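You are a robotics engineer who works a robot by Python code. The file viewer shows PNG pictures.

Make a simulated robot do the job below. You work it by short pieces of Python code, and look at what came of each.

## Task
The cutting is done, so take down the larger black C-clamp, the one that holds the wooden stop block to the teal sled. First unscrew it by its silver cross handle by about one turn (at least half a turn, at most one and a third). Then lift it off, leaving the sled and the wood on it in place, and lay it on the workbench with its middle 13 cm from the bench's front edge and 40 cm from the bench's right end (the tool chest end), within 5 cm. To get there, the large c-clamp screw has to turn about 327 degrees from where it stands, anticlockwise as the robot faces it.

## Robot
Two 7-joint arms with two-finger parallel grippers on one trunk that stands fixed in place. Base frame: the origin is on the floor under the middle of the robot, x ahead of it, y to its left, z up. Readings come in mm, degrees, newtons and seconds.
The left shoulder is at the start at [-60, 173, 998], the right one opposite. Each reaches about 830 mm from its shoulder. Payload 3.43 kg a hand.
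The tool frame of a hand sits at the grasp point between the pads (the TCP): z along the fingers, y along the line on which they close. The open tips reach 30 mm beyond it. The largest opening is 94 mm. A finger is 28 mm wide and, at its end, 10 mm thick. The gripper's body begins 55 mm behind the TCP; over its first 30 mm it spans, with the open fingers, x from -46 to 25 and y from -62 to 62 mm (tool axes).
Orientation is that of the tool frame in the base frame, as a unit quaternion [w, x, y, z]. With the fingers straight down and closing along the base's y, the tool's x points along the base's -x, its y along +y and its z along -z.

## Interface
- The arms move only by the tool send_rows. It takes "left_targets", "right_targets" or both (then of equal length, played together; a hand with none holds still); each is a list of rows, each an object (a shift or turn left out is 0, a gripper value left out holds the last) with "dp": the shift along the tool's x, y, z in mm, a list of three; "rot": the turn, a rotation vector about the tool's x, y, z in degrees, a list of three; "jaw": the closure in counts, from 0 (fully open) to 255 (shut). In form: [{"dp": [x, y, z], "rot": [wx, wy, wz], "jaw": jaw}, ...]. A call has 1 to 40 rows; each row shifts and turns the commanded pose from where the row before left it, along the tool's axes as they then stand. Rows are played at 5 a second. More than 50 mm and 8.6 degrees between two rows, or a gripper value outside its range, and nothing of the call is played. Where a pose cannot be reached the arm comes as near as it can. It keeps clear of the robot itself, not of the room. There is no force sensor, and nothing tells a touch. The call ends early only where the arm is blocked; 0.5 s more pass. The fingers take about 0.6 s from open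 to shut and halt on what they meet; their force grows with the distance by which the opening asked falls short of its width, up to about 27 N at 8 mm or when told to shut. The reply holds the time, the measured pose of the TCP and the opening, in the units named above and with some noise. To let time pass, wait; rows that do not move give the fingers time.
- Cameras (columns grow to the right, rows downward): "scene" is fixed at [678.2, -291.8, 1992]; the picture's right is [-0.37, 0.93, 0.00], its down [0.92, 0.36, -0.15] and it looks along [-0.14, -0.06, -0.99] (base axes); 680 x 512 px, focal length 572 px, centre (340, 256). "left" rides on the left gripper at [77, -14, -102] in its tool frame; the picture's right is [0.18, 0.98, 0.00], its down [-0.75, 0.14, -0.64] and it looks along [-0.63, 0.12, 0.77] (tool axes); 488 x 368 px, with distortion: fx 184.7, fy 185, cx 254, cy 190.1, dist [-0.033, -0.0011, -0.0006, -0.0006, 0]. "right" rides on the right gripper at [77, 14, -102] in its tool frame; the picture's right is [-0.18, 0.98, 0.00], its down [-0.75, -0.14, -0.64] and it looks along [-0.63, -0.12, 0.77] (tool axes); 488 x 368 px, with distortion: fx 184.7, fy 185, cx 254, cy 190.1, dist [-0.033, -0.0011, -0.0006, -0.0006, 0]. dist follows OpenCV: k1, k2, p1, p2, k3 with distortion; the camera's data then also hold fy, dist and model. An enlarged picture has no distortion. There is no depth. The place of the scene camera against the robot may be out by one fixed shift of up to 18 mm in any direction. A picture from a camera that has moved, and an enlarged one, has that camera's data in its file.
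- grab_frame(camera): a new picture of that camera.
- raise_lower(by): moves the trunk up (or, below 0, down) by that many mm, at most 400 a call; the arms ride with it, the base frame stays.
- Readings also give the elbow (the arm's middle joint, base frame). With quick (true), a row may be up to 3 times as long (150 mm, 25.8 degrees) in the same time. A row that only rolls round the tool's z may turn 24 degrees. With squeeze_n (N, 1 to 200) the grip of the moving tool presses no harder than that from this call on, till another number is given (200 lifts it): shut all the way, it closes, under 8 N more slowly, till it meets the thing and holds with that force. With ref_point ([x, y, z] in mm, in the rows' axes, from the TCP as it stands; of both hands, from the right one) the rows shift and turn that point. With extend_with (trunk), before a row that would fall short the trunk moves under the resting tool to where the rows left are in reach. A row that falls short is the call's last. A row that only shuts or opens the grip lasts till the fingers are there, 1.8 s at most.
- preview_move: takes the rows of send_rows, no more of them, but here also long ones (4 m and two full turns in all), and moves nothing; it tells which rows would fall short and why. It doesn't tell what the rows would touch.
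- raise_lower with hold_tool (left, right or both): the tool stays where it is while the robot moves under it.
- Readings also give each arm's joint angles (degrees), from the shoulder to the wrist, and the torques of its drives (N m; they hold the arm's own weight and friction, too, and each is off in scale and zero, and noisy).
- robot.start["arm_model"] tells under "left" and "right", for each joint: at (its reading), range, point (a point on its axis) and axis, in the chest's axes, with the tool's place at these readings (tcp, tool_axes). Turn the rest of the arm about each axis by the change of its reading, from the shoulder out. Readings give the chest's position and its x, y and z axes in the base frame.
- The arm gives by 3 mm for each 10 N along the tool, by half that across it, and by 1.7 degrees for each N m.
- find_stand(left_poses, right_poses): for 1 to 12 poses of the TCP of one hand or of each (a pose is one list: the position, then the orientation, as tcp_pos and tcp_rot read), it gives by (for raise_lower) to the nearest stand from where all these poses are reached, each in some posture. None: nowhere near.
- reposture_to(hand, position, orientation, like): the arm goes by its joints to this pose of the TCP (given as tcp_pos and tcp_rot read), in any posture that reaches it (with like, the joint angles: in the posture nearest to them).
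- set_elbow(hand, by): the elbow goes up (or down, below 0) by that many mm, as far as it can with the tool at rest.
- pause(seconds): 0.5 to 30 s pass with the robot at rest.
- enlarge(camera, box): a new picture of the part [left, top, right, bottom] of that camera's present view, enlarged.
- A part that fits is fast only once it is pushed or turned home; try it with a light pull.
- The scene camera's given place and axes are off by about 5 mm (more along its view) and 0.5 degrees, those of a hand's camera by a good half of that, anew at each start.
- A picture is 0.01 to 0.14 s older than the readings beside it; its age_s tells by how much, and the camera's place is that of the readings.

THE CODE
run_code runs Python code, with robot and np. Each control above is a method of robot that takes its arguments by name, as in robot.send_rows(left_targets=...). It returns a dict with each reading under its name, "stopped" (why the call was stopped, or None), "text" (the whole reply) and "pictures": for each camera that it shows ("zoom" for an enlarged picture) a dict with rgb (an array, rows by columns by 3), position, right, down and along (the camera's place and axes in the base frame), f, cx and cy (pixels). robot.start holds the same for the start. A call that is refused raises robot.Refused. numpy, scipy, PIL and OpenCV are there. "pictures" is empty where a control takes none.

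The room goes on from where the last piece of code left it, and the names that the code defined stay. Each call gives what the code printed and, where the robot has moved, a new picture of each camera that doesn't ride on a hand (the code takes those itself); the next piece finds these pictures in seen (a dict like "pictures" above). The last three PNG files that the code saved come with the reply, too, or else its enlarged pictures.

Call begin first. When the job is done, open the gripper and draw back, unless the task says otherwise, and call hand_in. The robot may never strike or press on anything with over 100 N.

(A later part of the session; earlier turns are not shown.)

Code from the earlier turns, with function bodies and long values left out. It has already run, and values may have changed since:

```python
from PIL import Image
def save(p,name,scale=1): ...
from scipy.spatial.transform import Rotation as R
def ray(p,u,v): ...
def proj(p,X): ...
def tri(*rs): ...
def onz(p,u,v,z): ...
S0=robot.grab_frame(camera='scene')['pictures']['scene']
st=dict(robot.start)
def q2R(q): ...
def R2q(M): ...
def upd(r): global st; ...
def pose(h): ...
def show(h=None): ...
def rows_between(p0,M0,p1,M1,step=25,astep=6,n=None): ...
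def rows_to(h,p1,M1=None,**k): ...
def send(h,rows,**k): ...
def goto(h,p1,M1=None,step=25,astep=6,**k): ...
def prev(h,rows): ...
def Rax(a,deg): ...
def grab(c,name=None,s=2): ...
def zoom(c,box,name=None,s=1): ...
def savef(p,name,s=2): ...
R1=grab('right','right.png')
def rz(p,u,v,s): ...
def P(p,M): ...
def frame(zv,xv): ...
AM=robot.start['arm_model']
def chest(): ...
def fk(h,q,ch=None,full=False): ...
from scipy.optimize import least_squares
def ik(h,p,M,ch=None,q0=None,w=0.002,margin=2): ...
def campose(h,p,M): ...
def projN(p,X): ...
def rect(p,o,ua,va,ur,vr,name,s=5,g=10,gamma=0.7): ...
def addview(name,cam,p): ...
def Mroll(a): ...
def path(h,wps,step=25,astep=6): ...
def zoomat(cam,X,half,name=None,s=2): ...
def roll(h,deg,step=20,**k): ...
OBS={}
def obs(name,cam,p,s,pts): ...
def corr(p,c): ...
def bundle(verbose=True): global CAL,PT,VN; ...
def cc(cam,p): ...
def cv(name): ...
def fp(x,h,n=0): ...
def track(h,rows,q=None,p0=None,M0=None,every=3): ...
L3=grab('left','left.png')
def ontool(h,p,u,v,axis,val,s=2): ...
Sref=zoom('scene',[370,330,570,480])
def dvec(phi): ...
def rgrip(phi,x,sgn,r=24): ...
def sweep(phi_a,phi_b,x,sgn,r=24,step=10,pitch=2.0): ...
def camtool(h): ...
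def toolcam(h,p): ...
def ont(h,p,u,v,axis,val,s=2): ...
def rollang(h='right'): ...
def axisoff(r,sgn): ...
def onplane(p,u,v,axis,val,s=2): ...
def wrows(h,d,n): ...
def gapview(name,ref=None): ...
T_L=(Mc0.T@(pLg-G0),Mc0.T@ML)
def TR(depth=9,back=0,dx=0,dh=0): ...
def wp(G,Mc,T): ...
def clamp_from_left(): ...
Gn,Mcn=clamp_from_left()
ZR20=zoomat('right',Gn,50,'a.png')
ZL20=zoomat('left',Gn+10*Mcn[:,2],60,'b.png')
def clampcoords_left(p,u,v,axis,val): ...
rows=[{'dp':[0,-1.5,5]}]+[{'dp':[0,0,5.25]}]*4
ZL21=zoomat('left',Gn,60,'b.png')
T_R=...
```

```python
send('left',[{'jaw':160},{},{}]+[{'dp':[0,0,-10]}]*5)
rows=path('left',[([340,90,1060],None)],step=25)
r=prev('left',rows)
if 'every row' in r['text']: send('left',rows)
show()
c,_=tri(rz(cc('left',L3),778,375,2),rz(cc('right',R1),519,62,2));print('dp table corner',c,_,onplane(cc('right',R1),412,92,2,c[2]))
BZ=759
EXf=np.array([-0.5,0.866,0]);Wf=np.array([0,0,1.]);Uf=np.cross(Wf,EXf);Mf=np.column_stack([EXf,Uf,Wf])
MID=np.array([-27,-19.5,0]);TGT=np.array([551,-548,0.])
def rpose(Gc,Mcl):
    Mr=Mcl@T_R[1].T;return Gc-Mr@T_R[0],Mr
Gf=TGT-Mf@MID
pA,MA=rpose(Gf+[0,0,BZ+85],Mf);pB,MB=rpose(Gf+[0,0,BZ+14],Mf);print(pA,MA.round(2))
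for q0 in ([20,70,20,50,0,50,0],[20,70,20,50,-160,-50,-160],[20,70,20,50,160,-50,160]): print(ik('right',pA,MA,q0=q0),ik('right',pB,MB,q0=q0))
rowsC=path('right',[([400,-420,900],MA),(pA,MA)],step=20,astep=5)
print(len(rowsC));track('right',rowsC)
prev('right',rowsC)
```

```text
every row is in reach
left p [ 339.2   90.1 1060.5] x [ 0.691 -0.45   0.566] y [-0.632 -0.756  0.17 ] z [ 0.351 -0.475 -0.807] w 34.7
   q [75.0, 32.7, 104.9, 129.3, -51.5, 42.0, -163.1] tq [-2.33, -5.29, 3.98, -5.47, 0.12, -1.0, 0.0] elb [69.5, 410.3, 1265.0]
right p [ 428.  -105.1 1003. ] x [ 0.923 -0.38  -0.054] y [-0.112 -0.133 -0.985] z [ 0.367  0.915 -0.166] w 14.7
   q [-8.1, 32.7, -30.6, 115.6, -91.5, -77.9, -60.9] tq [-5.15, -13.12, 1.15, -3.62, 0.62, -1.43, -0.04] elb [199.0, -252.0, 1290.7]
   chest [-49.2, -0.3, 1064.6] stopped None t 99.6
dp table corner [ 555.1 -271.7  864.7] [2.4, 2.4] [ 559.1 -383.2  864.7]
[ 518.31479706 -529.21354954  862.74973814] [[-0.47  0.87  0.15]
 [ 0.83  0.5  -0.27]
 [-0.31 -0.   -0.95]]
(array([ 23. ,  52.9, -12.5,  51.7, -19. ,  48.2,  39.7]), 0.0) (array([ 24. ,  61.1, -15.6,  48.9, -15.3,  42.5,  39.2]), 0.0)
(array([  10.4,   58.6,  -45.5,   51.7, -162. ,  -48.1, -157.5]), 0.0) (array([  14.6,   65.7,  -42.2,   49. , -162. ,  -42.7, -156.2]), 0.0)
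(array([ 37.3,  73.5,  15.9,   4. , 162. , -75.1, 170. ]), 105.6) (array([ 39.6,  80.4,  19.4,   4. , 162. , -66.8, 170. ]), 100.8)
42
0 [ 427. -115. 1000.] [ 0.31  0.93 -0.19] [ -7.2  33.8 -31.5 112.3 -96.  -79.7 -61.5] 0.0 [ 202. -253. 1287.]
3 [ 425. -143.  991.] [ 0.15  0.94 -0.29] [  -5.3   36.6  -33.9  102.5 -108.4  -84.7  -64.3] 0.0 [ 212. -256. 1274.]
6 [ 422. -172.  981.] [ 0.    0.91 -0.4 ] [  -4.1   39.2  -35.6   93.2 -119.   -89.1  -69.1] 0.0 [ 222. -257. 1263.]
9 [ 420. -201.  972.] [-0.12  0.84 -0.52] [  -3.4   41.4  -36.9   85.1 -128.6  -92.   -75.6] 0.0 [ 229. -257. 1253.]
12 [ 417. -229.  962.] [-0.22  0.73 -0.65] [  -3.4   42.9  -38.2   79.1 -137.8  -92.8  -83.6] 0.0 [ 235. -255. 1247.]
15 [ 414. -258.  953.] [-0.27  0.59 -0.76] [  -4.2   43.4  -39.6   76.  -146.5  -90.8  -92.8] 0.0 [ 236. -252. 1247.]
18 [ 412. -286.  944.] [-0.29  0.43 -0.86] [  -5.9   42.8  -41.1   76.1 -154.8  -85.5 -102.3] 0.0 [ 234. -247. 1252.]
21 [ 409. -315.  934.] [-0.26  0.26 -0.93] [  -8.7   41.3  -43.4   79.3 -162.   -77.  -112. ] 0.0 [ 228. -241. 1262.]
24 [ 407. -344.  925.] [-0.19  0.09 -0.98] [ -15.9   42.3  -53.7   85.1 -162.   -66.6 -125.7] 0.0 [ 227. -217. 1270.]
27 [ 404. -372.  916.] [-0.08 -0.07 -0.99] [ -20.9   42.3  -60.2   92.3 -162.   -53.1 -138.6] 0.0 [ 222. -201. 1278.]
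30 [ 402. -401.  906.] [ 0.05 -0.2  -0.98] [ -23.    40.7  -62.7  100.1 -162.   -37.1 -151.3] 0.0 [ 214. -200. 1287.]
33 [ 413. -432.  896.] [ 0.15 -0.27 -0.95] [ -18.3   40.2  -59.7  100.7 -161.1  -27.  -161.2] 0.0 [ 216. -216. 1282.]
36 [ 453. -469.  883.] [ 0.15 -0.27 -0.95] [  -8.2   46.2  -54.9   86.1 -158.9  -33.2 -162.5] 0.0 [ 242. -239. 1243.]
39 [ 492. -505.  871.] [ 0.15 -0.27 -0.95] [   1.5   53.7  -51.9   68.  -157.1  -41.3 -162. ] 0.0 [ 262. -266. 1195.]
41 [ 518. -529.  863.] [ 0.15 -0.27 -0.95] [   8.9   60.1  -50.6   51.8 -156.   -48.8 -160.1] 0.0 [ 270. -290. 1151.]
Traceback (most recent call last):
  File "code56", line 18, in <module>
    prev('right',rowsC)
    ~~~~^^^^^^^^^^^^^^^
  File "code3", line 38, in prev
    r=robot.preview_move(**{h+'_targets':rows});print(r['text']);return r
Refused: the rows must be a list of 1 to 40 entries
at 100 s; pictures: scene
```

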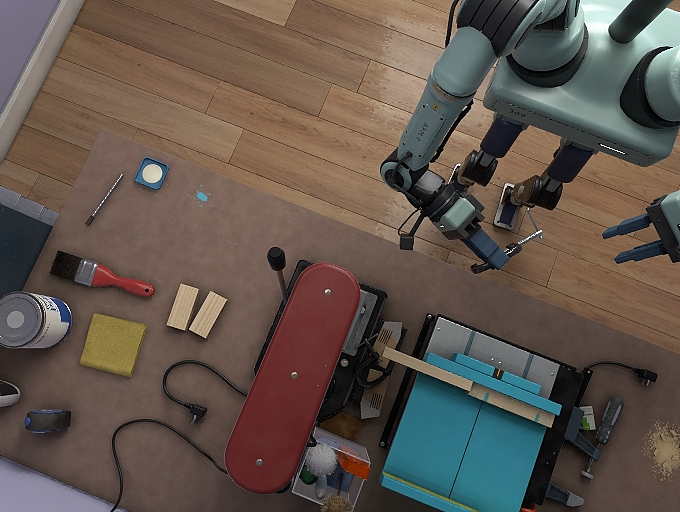

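```python
CP=np.array([[-111,-39.5,0],[-106,-39.5,50],[-106,-39.5,-50],[40,-39.5,0],[35,5,0],[-50,5,0]],float)
def clamppts(p,M): return np.array([p+M@(T_R[0]+T_R[1]@c) for c in CP])
pI=np.array([400,-470,900.])
qI,e=ik('right',pI,MA,q0=[15,40,-10,90,-20,30,30]);print(qI,e)
qa=np.array(st['right_joint angles'])
def jpath(h,qs,n):
    out=[];p0,M0=pose(h);pf,Mf_=fk(h,qs[0]);dp=p0-pf
    for a,b in zip(qs[:-1],qs[1:]):
        for s in np.linspace(0,1,n+1)[1:]:
            p,M=fk(h,a+(b-a)*s);M=R.from_matrix(M).as_matrix();out.append((p+dp,M))
    return out
wps=jpath('right',[qa,qI],32)
for p,M in wps[::3]:
    c=clamppts(p,M);print(p.round(0),M[:,2].round(2),'clamp max x',c[:,0].max().round(0),'min z',c[:,2].min().round(0),'cam',campose('right',p,M)[0].round(0),'W',(M@T_R[1])[:,2].round(2))
rowsC=path('right',wps,step=50,astep=8.5);print(len(rowsC),max(np.linalg.norm(r['rot']) for r in rowsC),max(np.linalg.norm(r['dp']) for r in rowsC))
prev('right',rowsC+rows_between(*wps[-1],pA,MA,step=40))
```

```text
[  9.6  27.4 -24.6  98.7 -26.6  29.   50. ] 0.0
[ 441. -115.  997.] [ 0.42  0.88 -0.2 ] clamp max x 476.0 min z 947.0 cam [ 464. -242.  996.] W [-0.68 -0.7   0.22]
[ 477. -151.  982.] [ 0.58  0.76 -0.3 ] clamp max x 508.0 min z 935.0 cam [ 468. -280.  981.] W [-0.77 -0.52  0.36]
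[ 505. -194.  968.] [ 0.7   0.6  -0.38] clamp max x 530.0 min z 919.0 cam [ 463. -316.  968.] W [-0.81 -0.33  0.48]
[ 523. -242.  956.] [ 0.78  0.43 -0.46] clamp max x 560.0 min z 906.0 cam [ 450. -348.  957.] W [-0.8  -0.14  0.59]
[ 531. -291.  945.] [ 0.8   0.24 -0.54] clamp max x 598.0 min z 896.0 cam [ 432. -372.  949.] W [-0.73  0.02  0.69]
[ 529. -338.  935.] [ 0.78  0.07 -0.62] clamp max x 624.0 min z 888.0 cam [ 410. -387.  945.] W [-0.62  0.14  0.77]
[ 517. -381.  926.] [ 0.72 -0.08 -0.69] clamp max x 633.0 min z 882.0 cam [ 390. -394.  943.] W [-0.49  0.21  0.85]
[ 497. -417.  917.] [ 0.62 -0.2  -0.76] clamp max x 626.0 min z 879.0 cam [ 373. -394.  944.] W [-0.35  0.23  0.91]
[ 471. -444.  909.] [ 0.49 -0.28 -0.83] clamp max x 601.0 min z 868.0 cam [ 362. -388.  949.] W [-0.22  0.2   0.96]
[ 441. -462.  903.] [ 0.35 -0.31 -0.89] clamp max x 561.0 min z 851.0 cam [ 358. -381.  957.] W [-0.1   0.13  0.99]
[ 410. -470.  899.] [ 0.2  -0.28 -0.94] clamp max x 511.0 min z 834.0 cam [ 359. -374.  968.] W [-0.02  0.04  1.  ]
32 6.656298774843719 17.746232680543187
every row is in reach
at 100 s; pictures: scene
```

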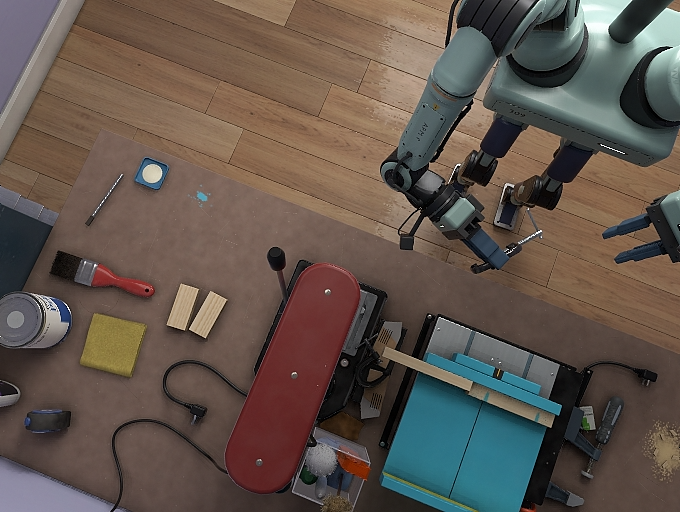

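```python
p0,M0=pose('right')
def qwrist(target,qw,q0):
    rg=np.array(AM['right']['range'],float)
    def f(q4):
        q=np.concatenate([q4,qw]);return np.concatenate([fk('right',q,full=True)[2][5]-target,.05*(q4-q0)])
    s=least_squares(f,q0,bounds=(rg[:4,0]+3,rg[:4,1]-3));return np.concatenate([s.x,qw]).round(1)
print(fk('right',qa,full=True)[2][5],fk('right',qI,full=True)[2][5])
q1=qwrist(np.array([210,-470,1070.]),np.array([-88,-68,-50.]),np.array([10,25,-35,110.]))
q2=qwrist(np.array([220,-480,1080.]),np.array([-45,0,15.]),np.array([10,20,-30,110.]))
pI=np.array([400,-520,900.]);qI,e=ik('right',pI,MA,q0=[15,30,-25,90,-25,30,45])
print(q1,q2,qI,e)
wps=jpath('right',[qa,q1],12)+jpath('right',[qa,q1,q2],15)[15:]+jpath('right',[qa,q2,qI],11)[11:]
for p,M in wps[::2]:
    c=clamppts(p,M);i=c[:,0].argmax();print(p.round(0),M[:,2].round(2),'clamp far',c[i].round(0),'min z',c[:,2].min().round(0),'cam',campose('right',p,M)[0].round(0),'W',(M@T_R[1])[:,2].round(2))
rowsC=path('right',wps,step=50,astep=8.5);print(len(rowsC),max(np.linalg.norm(r['rot']) for r in rowsC),max(np.linalg.norm(r['dp']) for r in rowsC))
prev('right',rowsC[:39]+[rows_between(*wps[-1],pA,MA,n=1)[0]])
```

```text
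[ 352.65740354 -292.3889617  1038.63754344] [ 368.94801118 -414.85582813 1094.67665155]
[ 14.9  18.1 -40.5 119.4 -88.  -68.  -50. ] [ 17.7  17.5 -36.8 116.1 -45.    0.   15. ] [ 18.6  29.5 -20.6  90.7 -21.3  31.5  39.8] 0.0
[ 432. -129. 1002.] [ 0.42  0.89 -0.18] clamp far [ 466. -135. 1003.] min z 950.0 cam [ 456. -255. 1002.] W [-0.68 -0.71  0.19]
[ 435. -177.  999.] [ 0.52  0.83 -0.22] clamp far [ 468. -187. 1000.] min z 947.0 cam [ 443. -305. 1001.] W [-0.75 -0.62  0.23]
[ 433. -225.  997.] [ 0.62  0.75 -0.25] clamp far [ 465. -240.  997.] min z 944.0 cam [ 424. -353. 1001.] W [-0.82 -0.51  0.27]
[ 425. -273.  996.] [ 0.7   0.66 -0.28] clamp far [ 455. -292.  995.] min z 941.0 cam [ 400. -399. 1001.] W [-0.86 -0.4   0.31]
[ 413. -321.  995.] [ 0.77  0.56 -0.31] clamp far [ 440. -344.  993.] min z 939.0 cam [ 372. -443. 1003.] W [-0.9  -0.28  0.34]
[ 395. -367.  995.] [ 0.82  0.45 -0.34] clamp far [ 426. -248.  937.] min z 937.0 cam [ 338. -482. 1006.] W [-0.92 -0.15  0.37]
[ 388. -407.  988.] [ 0.86  0.31 -0.39] clamp far [ 436. -292.  931.] min z 931.0 cam [ 313. -511. 1000.] W [-0.9  -0.01  0.44]
[ 391. -441.  974.] [ 0.87  0.15 -0.47] clamp far [ 458. -335.  920.] min z 920.0 cam [ 295. -527.  987.] W [-0.83  0.15  0.54]
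[ 386. -475.  961.] [ 0.84 -0.   -0.54] clamp far [ 472. -381.  910.] min z 910.0 cam [ 275. -536.  976.] W [-0.72  0.28  0.63]
[ 375. -505.  948.] [ 0.78 -0.14 -0.61] clamp far [ 478. -430.  899.] min z 899.0 cam [ 253. -539.  967.] W [-0.59  0.37  0.72]
[ 358. -530.  936.] [ 0.69 -0.26 -0.67] clamp far [ 475. -478.  888.] min z 888.0 cam [ 232. -535.  960.] W [-0.45  0.42  0.79]
[ 336. -550.  925.] [ 0.58 -0.35 -0.74] clamp far [ 461. -524.  875.] min z 875.0 cam [ 214. -524.  955.] W [-0.3   0.42  0.85]
[ 311. -562.  914.] [ 0.45 -0.4  -0.8 ] clamp far [ 437. -565.  861.] min z 861.0 cam [ 200. -509.  953.] W [-0.16  0.39  0.91]
[ 283. -567.  904.] [ 0.31 -0.42 -0.85] clamp far [ 406. -583.  893.] min z 845.0 cam [ 192. -491.  953.] W [-0.03  0.32  0.95]
[ 304. -569.  904.] [ 0.27 -0.42 -0.86] clamp far [ 424. -599.  894.] min z 845.0 cam [ 221. -485.  955.] W [-0.01  0.28  0.96]
[ 325. -566.  903.] [ 0.24 -0.41 -0.88] clamp far [ 441. -610.  894.] min z 844.0 cam [ 251. -475.  957.] W [0.01 0.24 0.97]
[ 347. -558.  902.] [ 0.21 -0.39 -0.9 ] clamp far [ 457. -614.  892.] min z 842.0 cam [ 283. -463.  960.] W [0.01 0.18 0.98]
[ 368. -546.  900.] [ 0.18 -0.35 -0.92] clamp far [ 472. -614.  888.] min z 838.0 cam [ 314. -448.  963.] W [0.01 0.12 0.99]
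[ 390. -530.  899.] [ 0.16 -0.3  -0.94] clamp far [ 486. -607.  883.] min z 833.0 cam [ 345. -431.  968.] W [0.01 0.04 1.  ]
38 8.418809199920585 24.918563233127703
every row is in reach
at 100 s; pictures: scene
```

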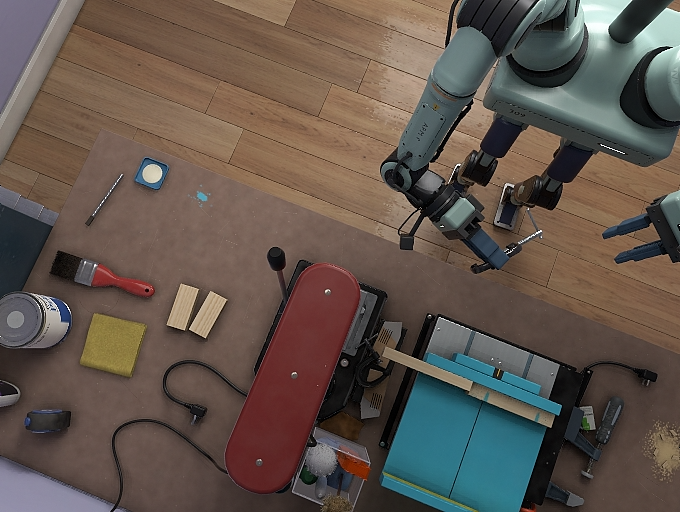

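```python
rowsC=[];pp,MM=pose('right')
for p,M in wps: rowsC+=rows_between(pp,MM,p,M,n=2);pp,MM=p,M
boxG=[175,95,335,215]
ZRa=zoom('right',boxG,'a.png',1.5)
send('right',rowsC[:24]);show('right')
r=prev('right',rowsC[24:54])
if 'every row' in r['text']:
    send('right',rowsC[24:54]);show('right')
ZRb=zoom('right',boxG,'b.png',1.5)
R24=grab('right','right.png')
```

```text
right p [ 384.8 -389.   994.7] x [ 0.37  -0.915 -0.158] y [-0.39   0.001 -0.921] z [ 0.843  0.403 -0.356] w 14.7
   q [8.5, 20.9, -49.0, 118.8, -86.6, -72.2, -49.6] tq [-3.46, -11.73, -0.49, -4.18, 0.65, -1.15, 0.02] elb [129.6, -316.5, 1309.8]
   chest [-49.7, -0.2, 1064.3] stopped None t 104.9
every row is in reach
right p [ 285.1 -566.6  902.9] x [-0.855  0.27  -0.442] y [ 0.415  0.868 -0.272] z [ 0.31  -0.416 -0.855] w 14.7
   q [20.8, 17.3, -33.2, 115.6, -63.7, 0.6, 33.2] tq [-2.11, -12.35, 0.34, -4.89, 0.06, -0.34, -0.1] elb [105.6, -335.9, 1314.3]
   chest [-49.3, -0.5, 1063.5] stopped None t 111.4
at 111 s; pictures: scene, a.png, b.png, right.png
```

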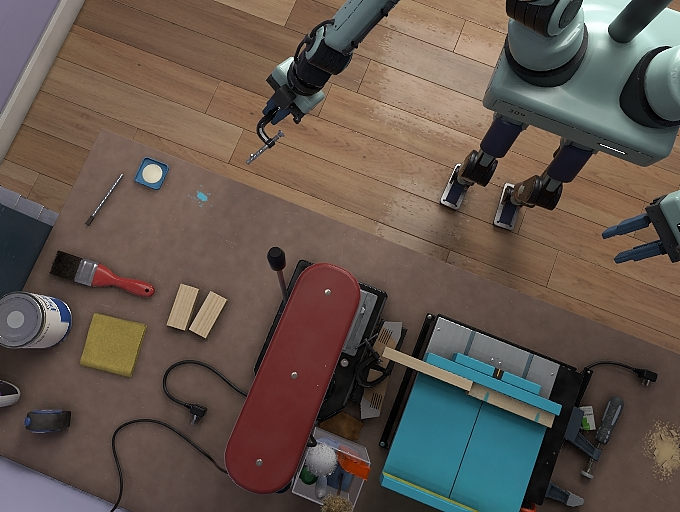

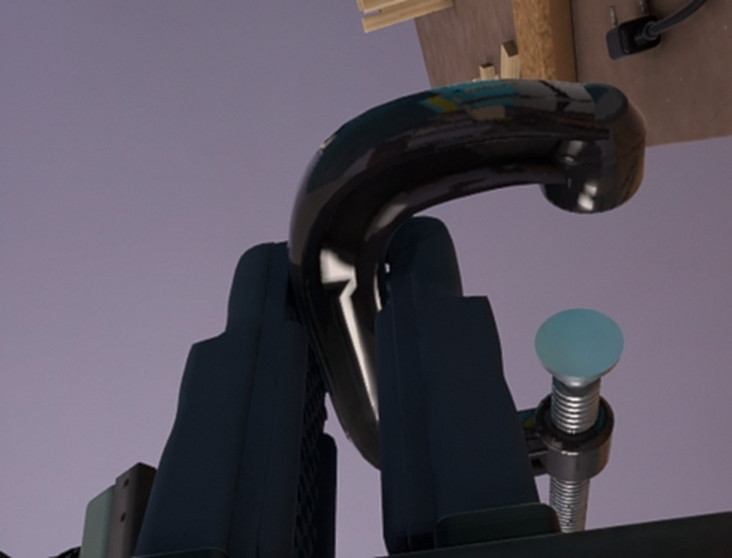

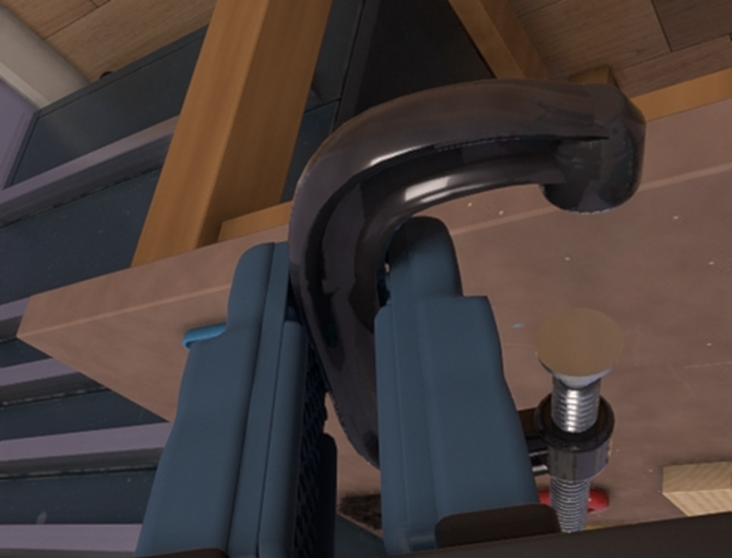

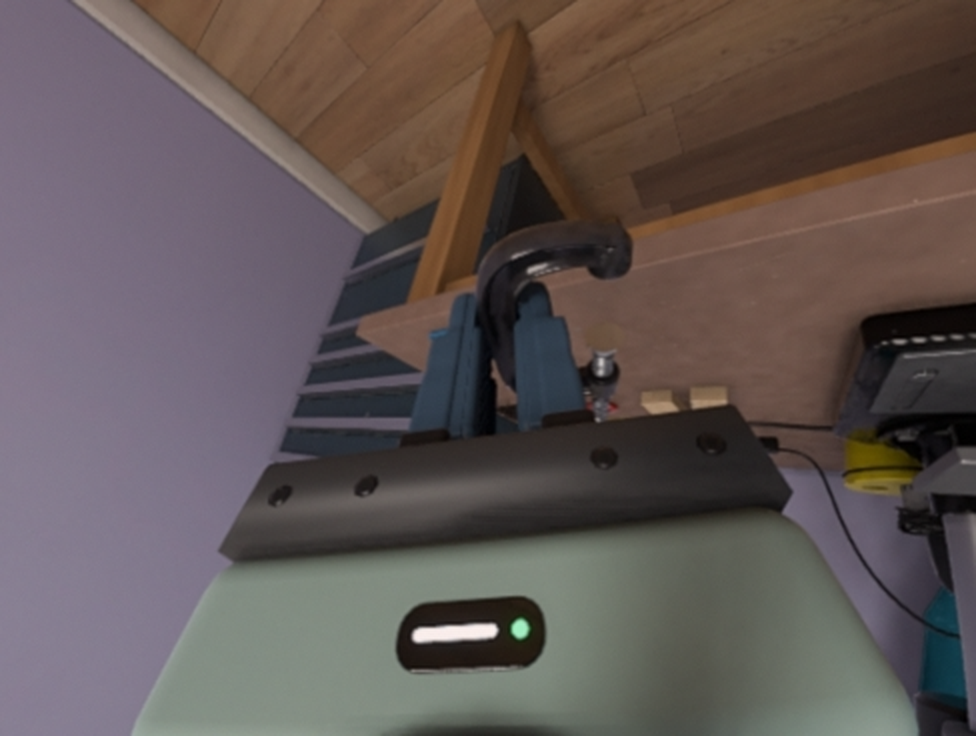

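```python
obs('ZRb','right',ZRb,1.5,dict(corner=(17,333)))
rows=rowsC[54:]
r=prev('right',rows)
if 'every row' in r['text']:
    send('right',rows);show('right')
    R25=grab('right')
    rows=rows_to('right',pA,MA,step=12)
    r=prev('right',rows)
    if 'every row' in r['text']: send('right',rows);show('right')
R26=grab('right','right.png')
ZS3=zoom('scene',[170,170,310,300],'a.png',1.5)
ZR26=zoom('right',[100,0,420,240],'b.png',2)
```

```text
every row is in reach
right p [ 400.5 -520.1  896.6] x [-0.478  0.824 -0.305] y [0.865 0.502 0.   ] z [ 0.154 -0.264 -0.952] w 14.7
   q [28.7, 28.6, -6.6, 90.4, -32.6, 33.9, 47.4] tq [-4.65, -16.55, 1.32, -5.56, -0.19, -0.47, -0.02] elb [153.8, -350.3, 1268.1]
   chest [-49.5, -0.5, 1063.3] stopped None t 116.3
every row is in reach
right p [ 521.8 -529.7  862.5] x [-0.474  0.828 -0.3  ] y [ 0.868  0.496 -0.002] z [ 0.148 -0.262 -0.954] w 14.7
   q [26.8, 53.2, -3.4, 49.6, -27.4, 51.0, 43.0] tq [-5.87, -20.49, 1.21, -6.05, -0.26, -0.45, -0.04] elb [236.1, -348.6, 1153.9]
   chest [-49.3, -0.5, 1063.3] stopped None t 119.0
at 119 s; pictures: scene, right.png, a.png, b.png
```

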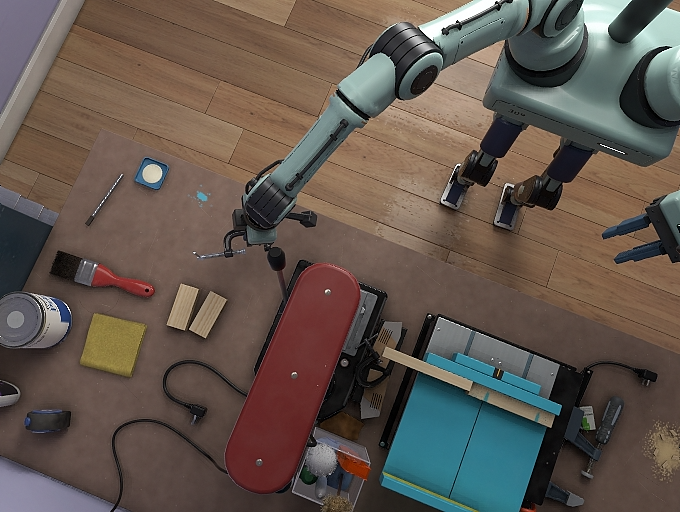

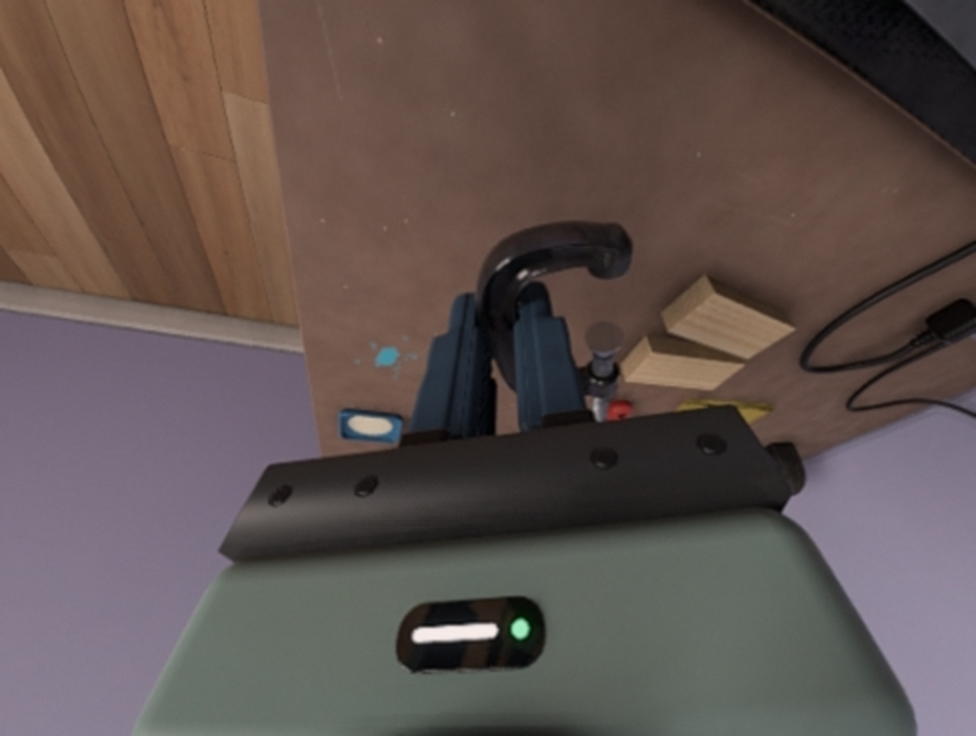

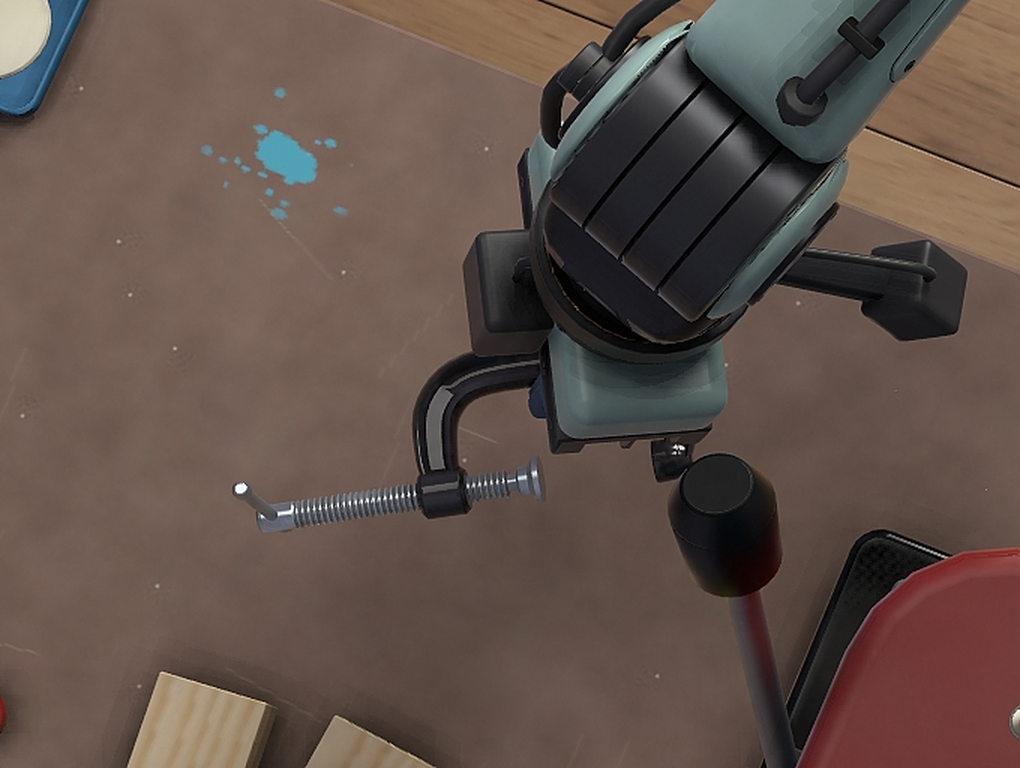

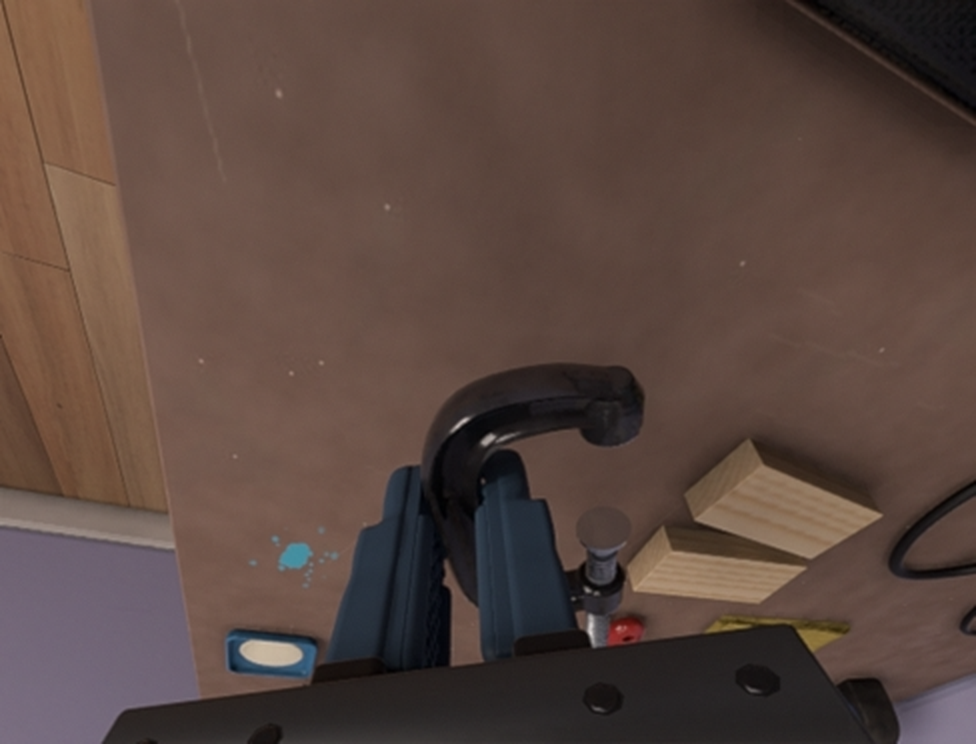

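```python
obs('ZS3','scene',ZS3,1.5,dict(paint=(287,157),s1=(657,676),s2=(726,365),s3=(486,149),s4=(280,92)))
obs('ZR26','right',ZR26,2,dict(paint=(295,556),s1=(742,263),s2=(387,207),s3=(235,456),s4=(253,563),s5=(279,93),s6=(201,361),s7=(321,363),s8=(881,349)))
for k in ['paint','s1','s2','s3','s4']: print(k,tri(ray(cc('scene',ZS3),*OBS['ZS3']['pts'][k]),ray(cc('right',ZR26),*OBS['ZR26']['pts'][k])))
send('right',wrows('right',[0,0,-40],5));show('right')
ZR27=zoom('right',[100,0,420,240],'b.png',2)
for k in ['paint','s1','s2','s3','s4','s5','s6','s7','s8']:
    o,d=ray(cc('right',ZR26),*OBS['ZR26']['pts'][k]);X=o+d*(759-o[2])/d[2];print(k,X.round(1),((proj(cc('right',ZR27),X)+.5)*2-.5).round(0))
```

```text
paint (array([ 481.1, -678.5,  761.1]), [0.9, 0.9])
s1 (array([ 607. , -477.4,  762.5]), [0.3, 0.3])
s2 (array([ 493.5, -497.6,  764.6]), [0.7, 0.7])
s3 (array([ 450.9, -612.1,  760.1]), [0.7, 0.7])
s4 (array([ 459.5, -690.9,  761.1]), [0.9, 0.9])
right p [ 519.2 -529.6  822.8] x [-0.472  0.828 -0.304] y [0.869 0.496 0.   ] z [ 0.151 -0.264 -0.953] w 14.7
   q [27.6, 57.0, -4.1, 49.5, -27.5, 47.1, 43.8] tq [-5.99, -20.81, 1.07, -5.89, -0.18, -0.37, -0.09] elb [240.5, -348.9, 1130.3]
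   chest [-49.5, -0.5, 1063.3] stopped None t 120.5
paint [ 481.9 -681.   759. ] [290. 618.]
s1 [ 609.4 -478.   759. ] [795. 333.]
s2 [ 494.2 -499.2  759. ] [392. 279.]
s3 [ 451.4 -613.1  759. ] [223. 527.]
s4 [ 460.1 -693.7  759. ] [245. 625.]
s5 [ 463.  -483.3  759. ] [265. 157.]
s6 [ 440.3 -568.5  759. ] [182. 436.]
s7 [ 481.8 -556.4  759. ] [317. 437.]
s8 [ 687.1 -485.7  759. ] [941. 417.]
at 120 s; pictures: scene, b.png
```

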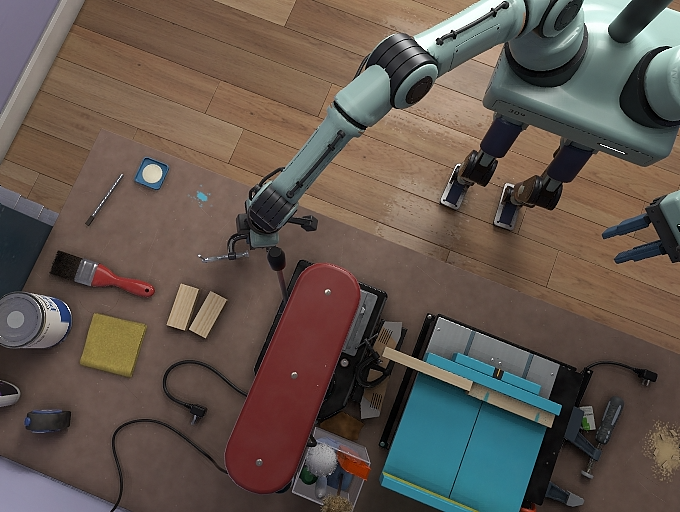

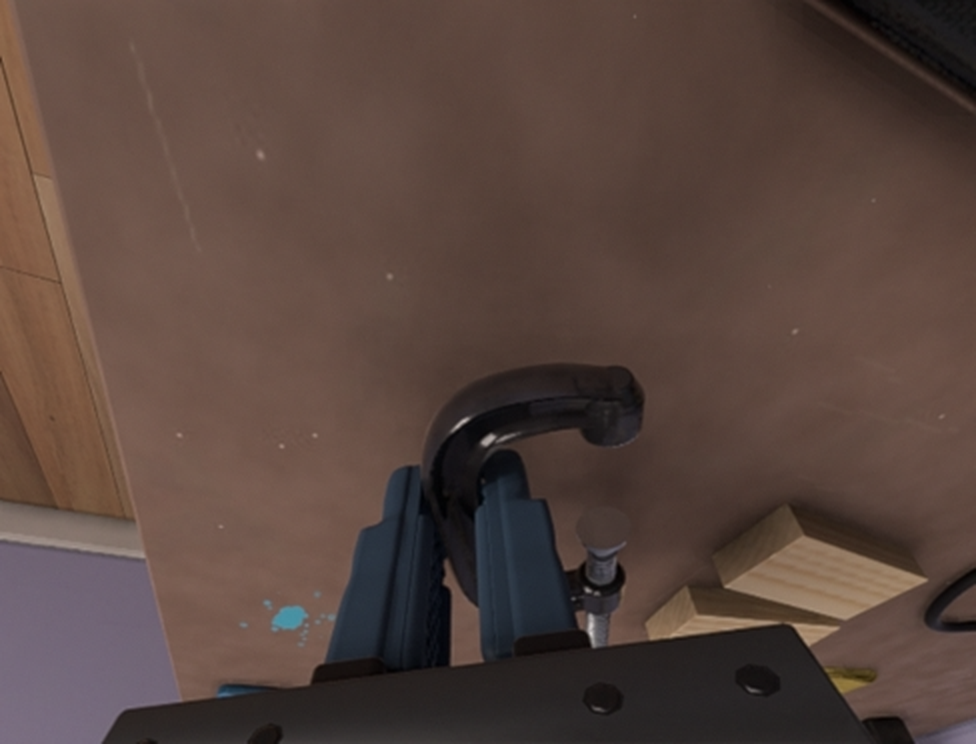

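```python
obs('ZR27','right',ZR27,2,dict(paint=(289,617),s1=(794,331),s2=(389,276),s3=(221,526),s4=(243,625),s5=(261,155),s6=(179,435),s7=(315,435),s8=(941,416)))
bundle()
p,M=pose('right')
print('tip corners',[(p+M@np.array([x,y,30]))[2].round(1) for x in(-14,14) for y in(-15,15)])
low=np.array([[-106,-39.5,-13],[-47,-39.5,-8],[28,-39.5,-7],[0,0,-6],[-27,-19.5,0]],float)
print(np.array([p+M@(T_R[0]+T_R[1]@c) for c in low]).round(1))
```

```text
left [ 2.27  1.28 10.54 -0.06  0.12 -0.04]
right [ 0.12  2.17 -1.47  0.09  0.3   0.18]
scene [ 6.56 -2.98 21.32  0.06  0.28 -0.09]
blockbot_near_end [ 640.5 -205.4  895.1]
blockcorner_far [658.6 -39.3 932.4]
blocktop_near_end [ 641.  -205.9  932.7]
bossend [525.6 -90.8 908.2]
chip1 [ 620.9 -124.2  930.9]
chip2 [621.1 -72.2 930.7]
corner [ 420.4 -948.9  756.9]
d1 [538.5 -89.6 847.3]
d2 [538.4 -93.3 851. ]
longball [ 530.5 -136.8  921.6]
nutfront [581.1 -90.7 907.9]
paint [ 481.3 -679.8  759.2]
s1 [ 607.8 -477.9  759.7]
s2 [ 493.5 -499.1  759.7]
s3 [ 451.1 -612.7  759.2]
s4 [ 459.7 -691.7  760.1]
s5 [ 462.9 -482.6  762.1]
s6 [ 440.2 -567.4  760.4]
s7 [ 481.3 -556.4  758.8]
s8 [ 683.7 -485.2  760.8]
screw2 [588.3  -8.8 890.1]
shortball [530.2 -83.2 906.1]
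tablecorner [ 549.9 -129.   889.7]
tablescrew [ 571.8 -121.7  890.1]
tape [ 474.7 -801.8  761.6]
tcb [ 549.5 -128.7  883.2]
ZL1 [ 0.11 -0.03 -0.18  0.02  0.    0.03]
ZR1 [ 0.08  0.1   0.31 -0.06  0.05  0.  ]
ZS1 [-0. -0.  0.  0. -0.  0.]
ZL2 [-0.14  0.84  0.2  -0.09 -0.03 -0.01]
ZR3 [ 0.16 -0.16 -0.33  0.02  0.01 -0.01]
ZR4 [-0.13 -0.27  0.26  0.06 -0.08  0.01]
ZR5 [ 0.03  0.03 -0.01  0.    0.01 -0.02]
ZR6 [ 0.01  0.34 -0.58  0.    0.03  0.01]
S0 [ 0. -0. -0.  0.  0.  0.]
R0 [-0.03  0.03 -0.04 -0.01 -0.04 -0.  ]
R1 [ 0.06 -0.04  0.03  0.    0.02  0.03]
ZL3 [ 0.01 -0.14  0.1   0.01  0.02 -0.01]
ZL3b [ 0.11 -0.22  0.02  0.03  0.02 -0.02]
ZRb [ 0.15 -0.01  0.06  0.    0.08  0.01]
ZS3 [ 0.  0. -0. -0.  0. -0.]
ZR26 [-0.44 -0.13 -0.12  0.02 -0.05 -0.02]
ZR27 [ 0.01  0.24  0.18 -0.03 -0.02  0.02]
{}
tip corners [np.float64(798.5), np.float64(798.5), np.float64(790.0), np.float64(790.0)]
[[ 608.7 -606.7  790.6]
 [ 579.2 -555.6  795.9]
 [ 541.7 -490.6  797.2]
 [ 521.5 -534.6  798. ]
 [ 551.9 -548.3  803.9]]
at 120 s; pictures: none, as the robot has not moved
```

```python
BZ=759.7
def heights(p,M):
    tips=min((p+M@np.array([x,y,30]))[2] for x in(-13,13) for y in(-15,15))
    return tips-BZ,np.array([(p+M@(T_R[0]+T_R[1]@c))[2]-BZ for c in low])
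best=None
for al in np.arange(0,14,.5):
    for be in np.arange(-8,8,.25):
        Mx=Mf@Rax([1,0,0],al)@Rax([0,1,0],be)
        p_,M_=rpose(Gf+[0,0,BZ+13],Mx);t,hh=heights(p_,M_);m=min(hh[0],hh[2])
        cost=abs(hh[0]-hh[2])+abs(t-m-1.5)*2
        if best is None or cost<best[0]: best=(cost,al,be,m,Mx)
print(best[:4]);Mx=best[4]
pD,MD=rpose(Gf+[0,0,BZ+13-best[3]],Mx);print(pD,heights(pD,MD))
rows=path('right',[(pD+[0,0,18],MD),(pD+[0,0,4],MD)],step=4,astep=2)
r=prev('right',rows)
if 'every row' in r['text']:
    send('right',rows);show('right');print(heights(*pose('right')))
    ZR28=zoom('right',boxG,'b.png',2)
```

```text
(np.float64(2.068131345947677), np.float64(13.5), np.float64(1.75), np.float64(-5.708363492502031))
[ 521.76985997 -526.56057322  796.32782774] (np.float64(1.3921365003500341), array([ 0.        ,  3.10759282,  1.85240435, 12.8768651 , 14.95793665]))
every row is in reach
right p [ 522.3 -527.   800.3] x [-0.531  0.78  -0.331] y [ 0.847  0.477 -0.237] z [-0.027 -0.406 -0.914] w 14.7
   q [22.8, 69.2, -10.8, 32.5, -32.6, 60.2, 45.8] tq [-6.68, -21.32, -0.32, -6.22, -0.56, -0.19, -0.02] elb [268.6, -320.7, 1075.4]
   chest [-49.4, -0.5, 1063.3] stopped None t 123.2
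(np.float64(5.344013684149445), array([ 4.19903598,  7.15020649,  5.6993535 , 16.87956067, 18.9860704 ]))
at 123 s; pictures: scene, b.png
```

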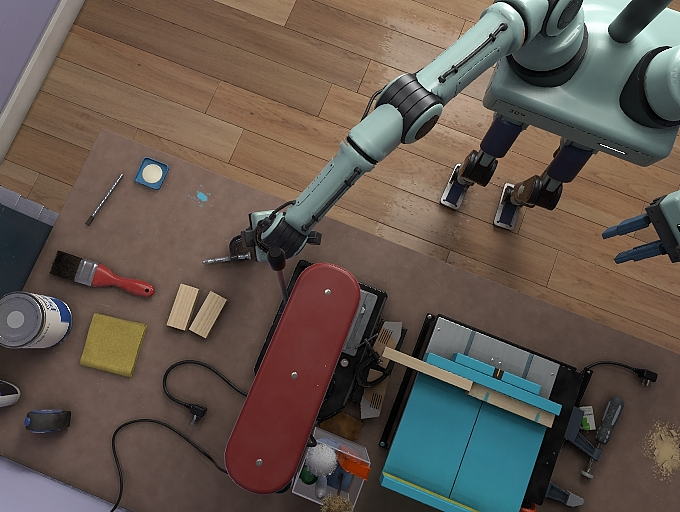

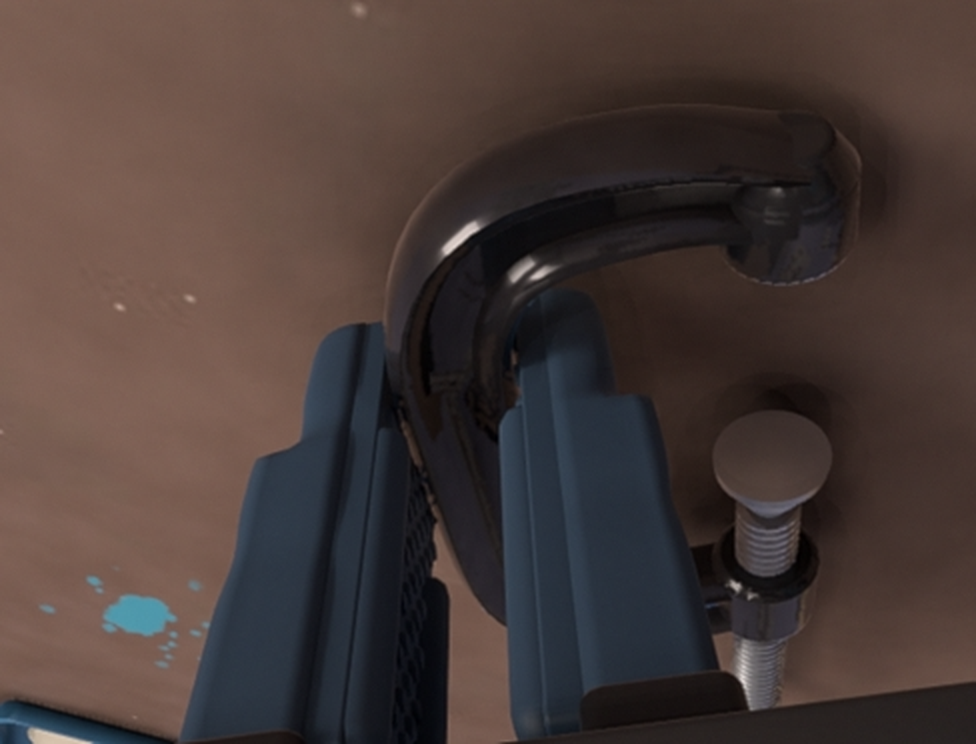

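```python
for dz in [2,1.5,1.5]:
    send('right',wrows('right',[0,0,-dz],2)+[{}]);print(st['right_tcp_pos'],st['right_joint torques'],heights(*pose('right')))
ZR29=zoom('right',boxG,'b.png',2)
```

```text
[521.7, -525.1, 798.1] [-6.49, -21.25, 0.08, -6.65, -0.48, -0.02, -0.09] (np.float64(3.153965254909963), array([ 1.71716704,  4.82767587,  3.57808359, 14.65818827, 16.70626122]))
[521.8, -524.9, 797.7] [-6.26, -20.37, -0.02, -6.65, -0.5, -0.15, -0.07] (np.float64(2.7412330048053946), array([ 1.58252201,  4.53527234,  3.08694524, 14.28199287, 16.37912126]))
[521.7, -526.1, 795.9] [-6.07, -19.91, 0.39, -5.41, -0.3, -0.17, -0.1] (np.float64(0.9603620372181467), array([-0.24656808,  2.76426691,  1.38646807, 12.46004725, 14.58309936]))
at 126 s; pictures: scene, b.png
```

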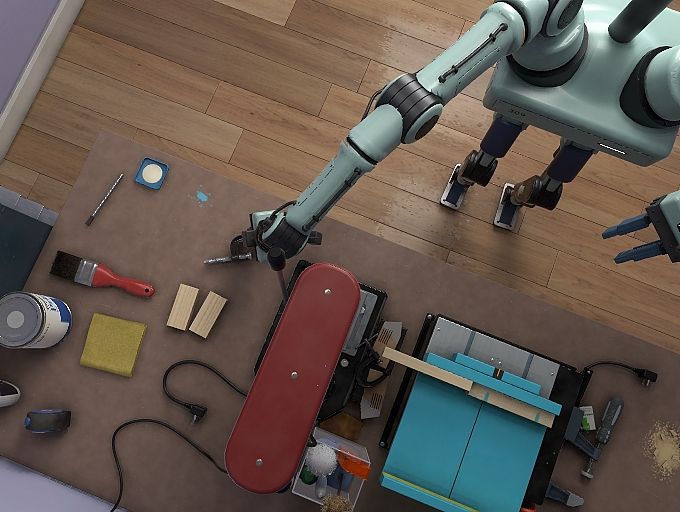

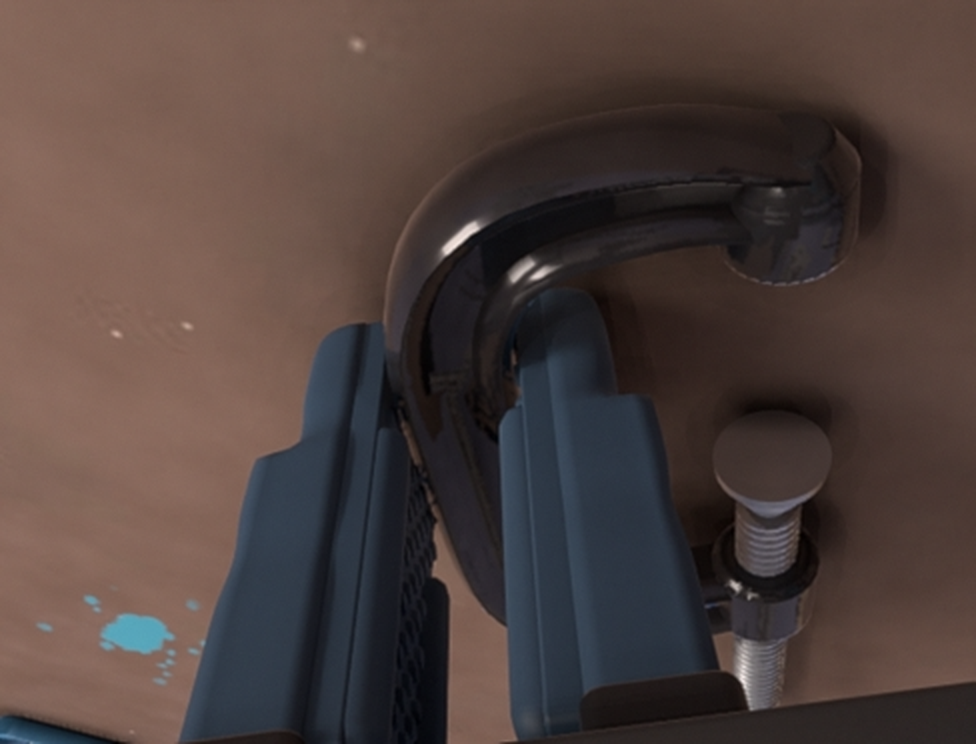

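```python
send('right',[{'jaw':225},{},{},{'jaw':214},{},{},{},{'jaw':205},{},{},{}]);show('right')
ZR30=zoom('right',boxG,'a.png',2)
up=wrows('right',[0,0,1],1);up[0]['jaw']=185
send('right',up+[{},{}]);
send('right',wrows('right',[0,0,20],5)+wrows('right',[-10,5,60],5));show('right')
ZR31=zoom('right',[100,0,420,240],'b.png',2)
```

```text
right p [ 521.5 -525.8  796.2] x [-0.54   0.776 -0.326] y [ 0.841  0.486 -0.236] z [-0.024 -0.402 -0.915] w 18.6
   q [23.0, 69.4, -10.7, 32.8, -32.6, 59.8, 45.4] tq [-5.12, -19.12, -0.16, -5.41, -0.45, -0.3, -0.07] elb [266.4, -321.7, 1074.3]
   chest [-49.7, -0.1, 1063.3] stopped None t 127.9
right p [ 511.  -521.1  876.7] x [-0.539  0.775 -0.332] y [ 0.842  0.484 -0.237] z [-0.023 -0.407 -0.913] w 25.8
   q [18.9, 55.8, -12.3, 46.6, -33.1, 60.2, 46.4] tq [-6.1, -18.7, 0.25, -5.97, -0.37, 0.04, -0.1] elb [254.5, -320.2, 1155.0]
   chest [-50.0, 0.2, 1063.5] stopped None t 131.5
at 131 s; pictures: scene, a.png, b.png
```

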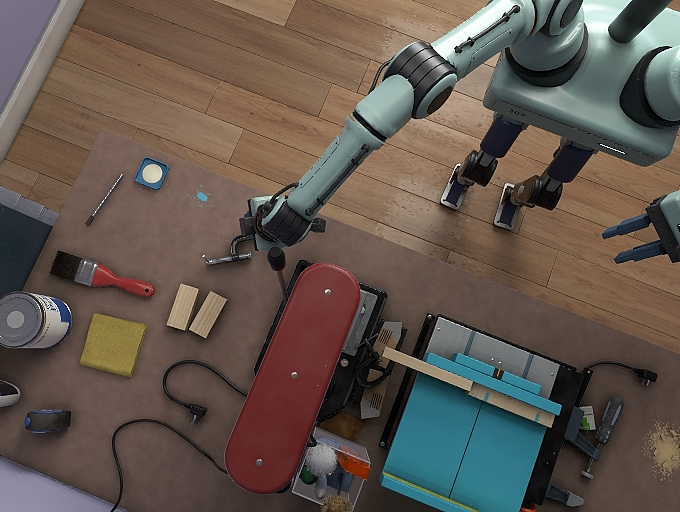

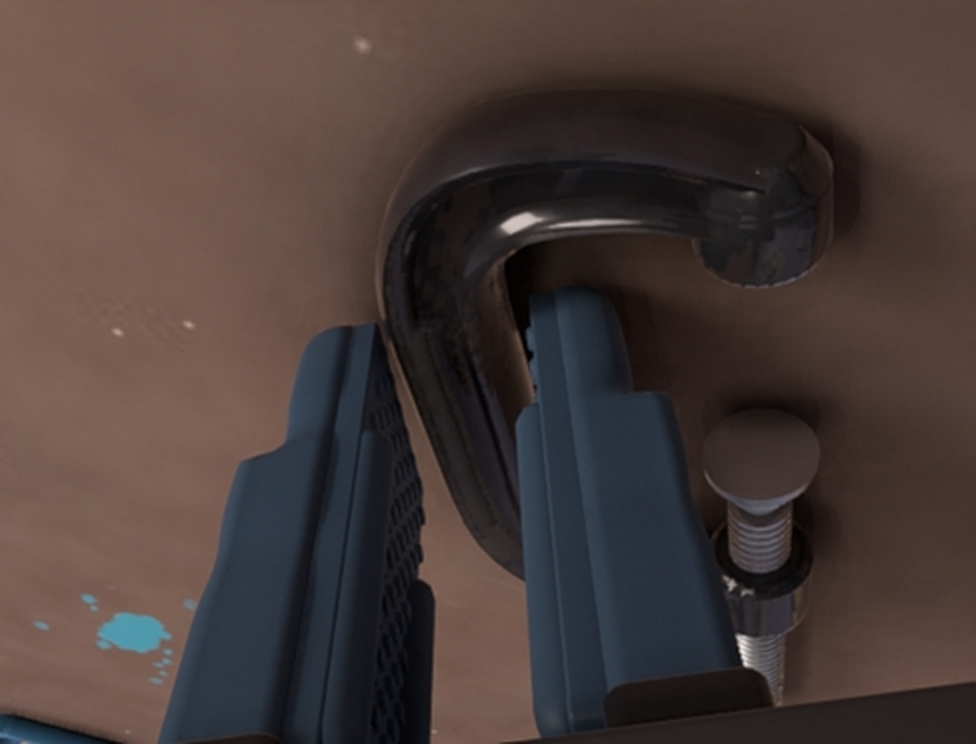

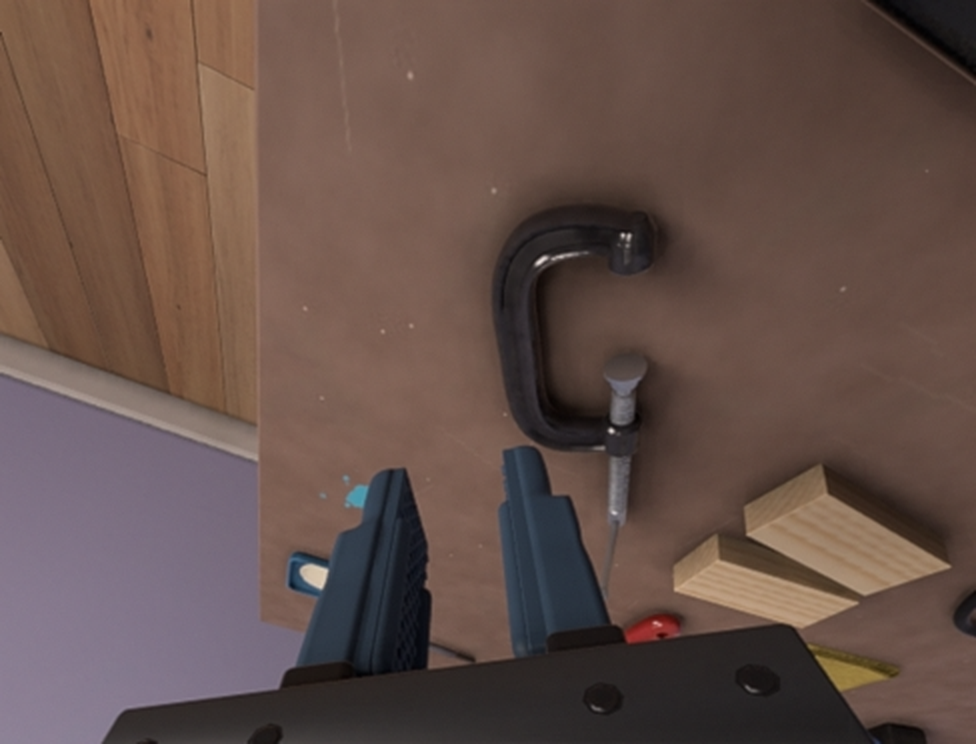

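```python
rows=path('right',[([450,-490,940],None),([340,-420,1000],None)],step=20);rows[2]['jaw']=0
r=prev('right',rows)
if 'every row' in r['text']: send('right',rows)
send('left',[{'jaw':0},{},{}])
upd(robot.pause(seconds=2));show()
S9=grab('scene');Z9=zoom('scene',[60,110,340,320])
rect(cc('scene',Z9),[0,0,766],[0,-1,0],[1,0,0],[420,980],[400,720],'a.png',s=1.8,g=20,gamma=.9)
d=np.abs(S9['rgb'].astype(float)-S0['rgb'].astype(float)).mean(2)
Image.fromarray(np.clip(d*4,0,255).astype(np.uint8)).resize((1020,768)).save('b.png')
Sn=zoom('scene',[370,330,570,480])
Image.fromarray(np.hstack([Sref['rgb'],Sn['rgb']]).astype(np.uint8)).save('c.png')
```

```text
every row is in reach
left p [ 339.7   91.3 1060.2] x [ 0.69  -0.451  0.567] y [-0.635 -0.753  0.173] z [ 0.349 -0.479 -0.805] w 93.8
   q [74.9, 32.7, 105.0, 128.9, -51.3, 42.3, -163.3] tq [-1.92, -5.08, 4.27, -5.43, 0.02, -1.14, 0.07] elb [68.3, 413.9, 1259.8]
right p [ 341.9 -419.  1000.8] x [-0.531  0.779 -0.333] y [ 0.847  0.477 -0.236] z [-0.025 -0.407 -0.913] w 93.9
   q [2.4, 10.7, -15.1, 108.3, -48.6, 55.1, 68.5] tq [-3.38, -10.46, 2.07, -5.09, -0.38, 0.11, -0.08] elb [94.5, -286.7, 1342.5]
   chest [-50.7, -0.8, 1063.2] stopped None t 137.7
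at 138 s; pictures: scene, a.png, b.png, c.png
```

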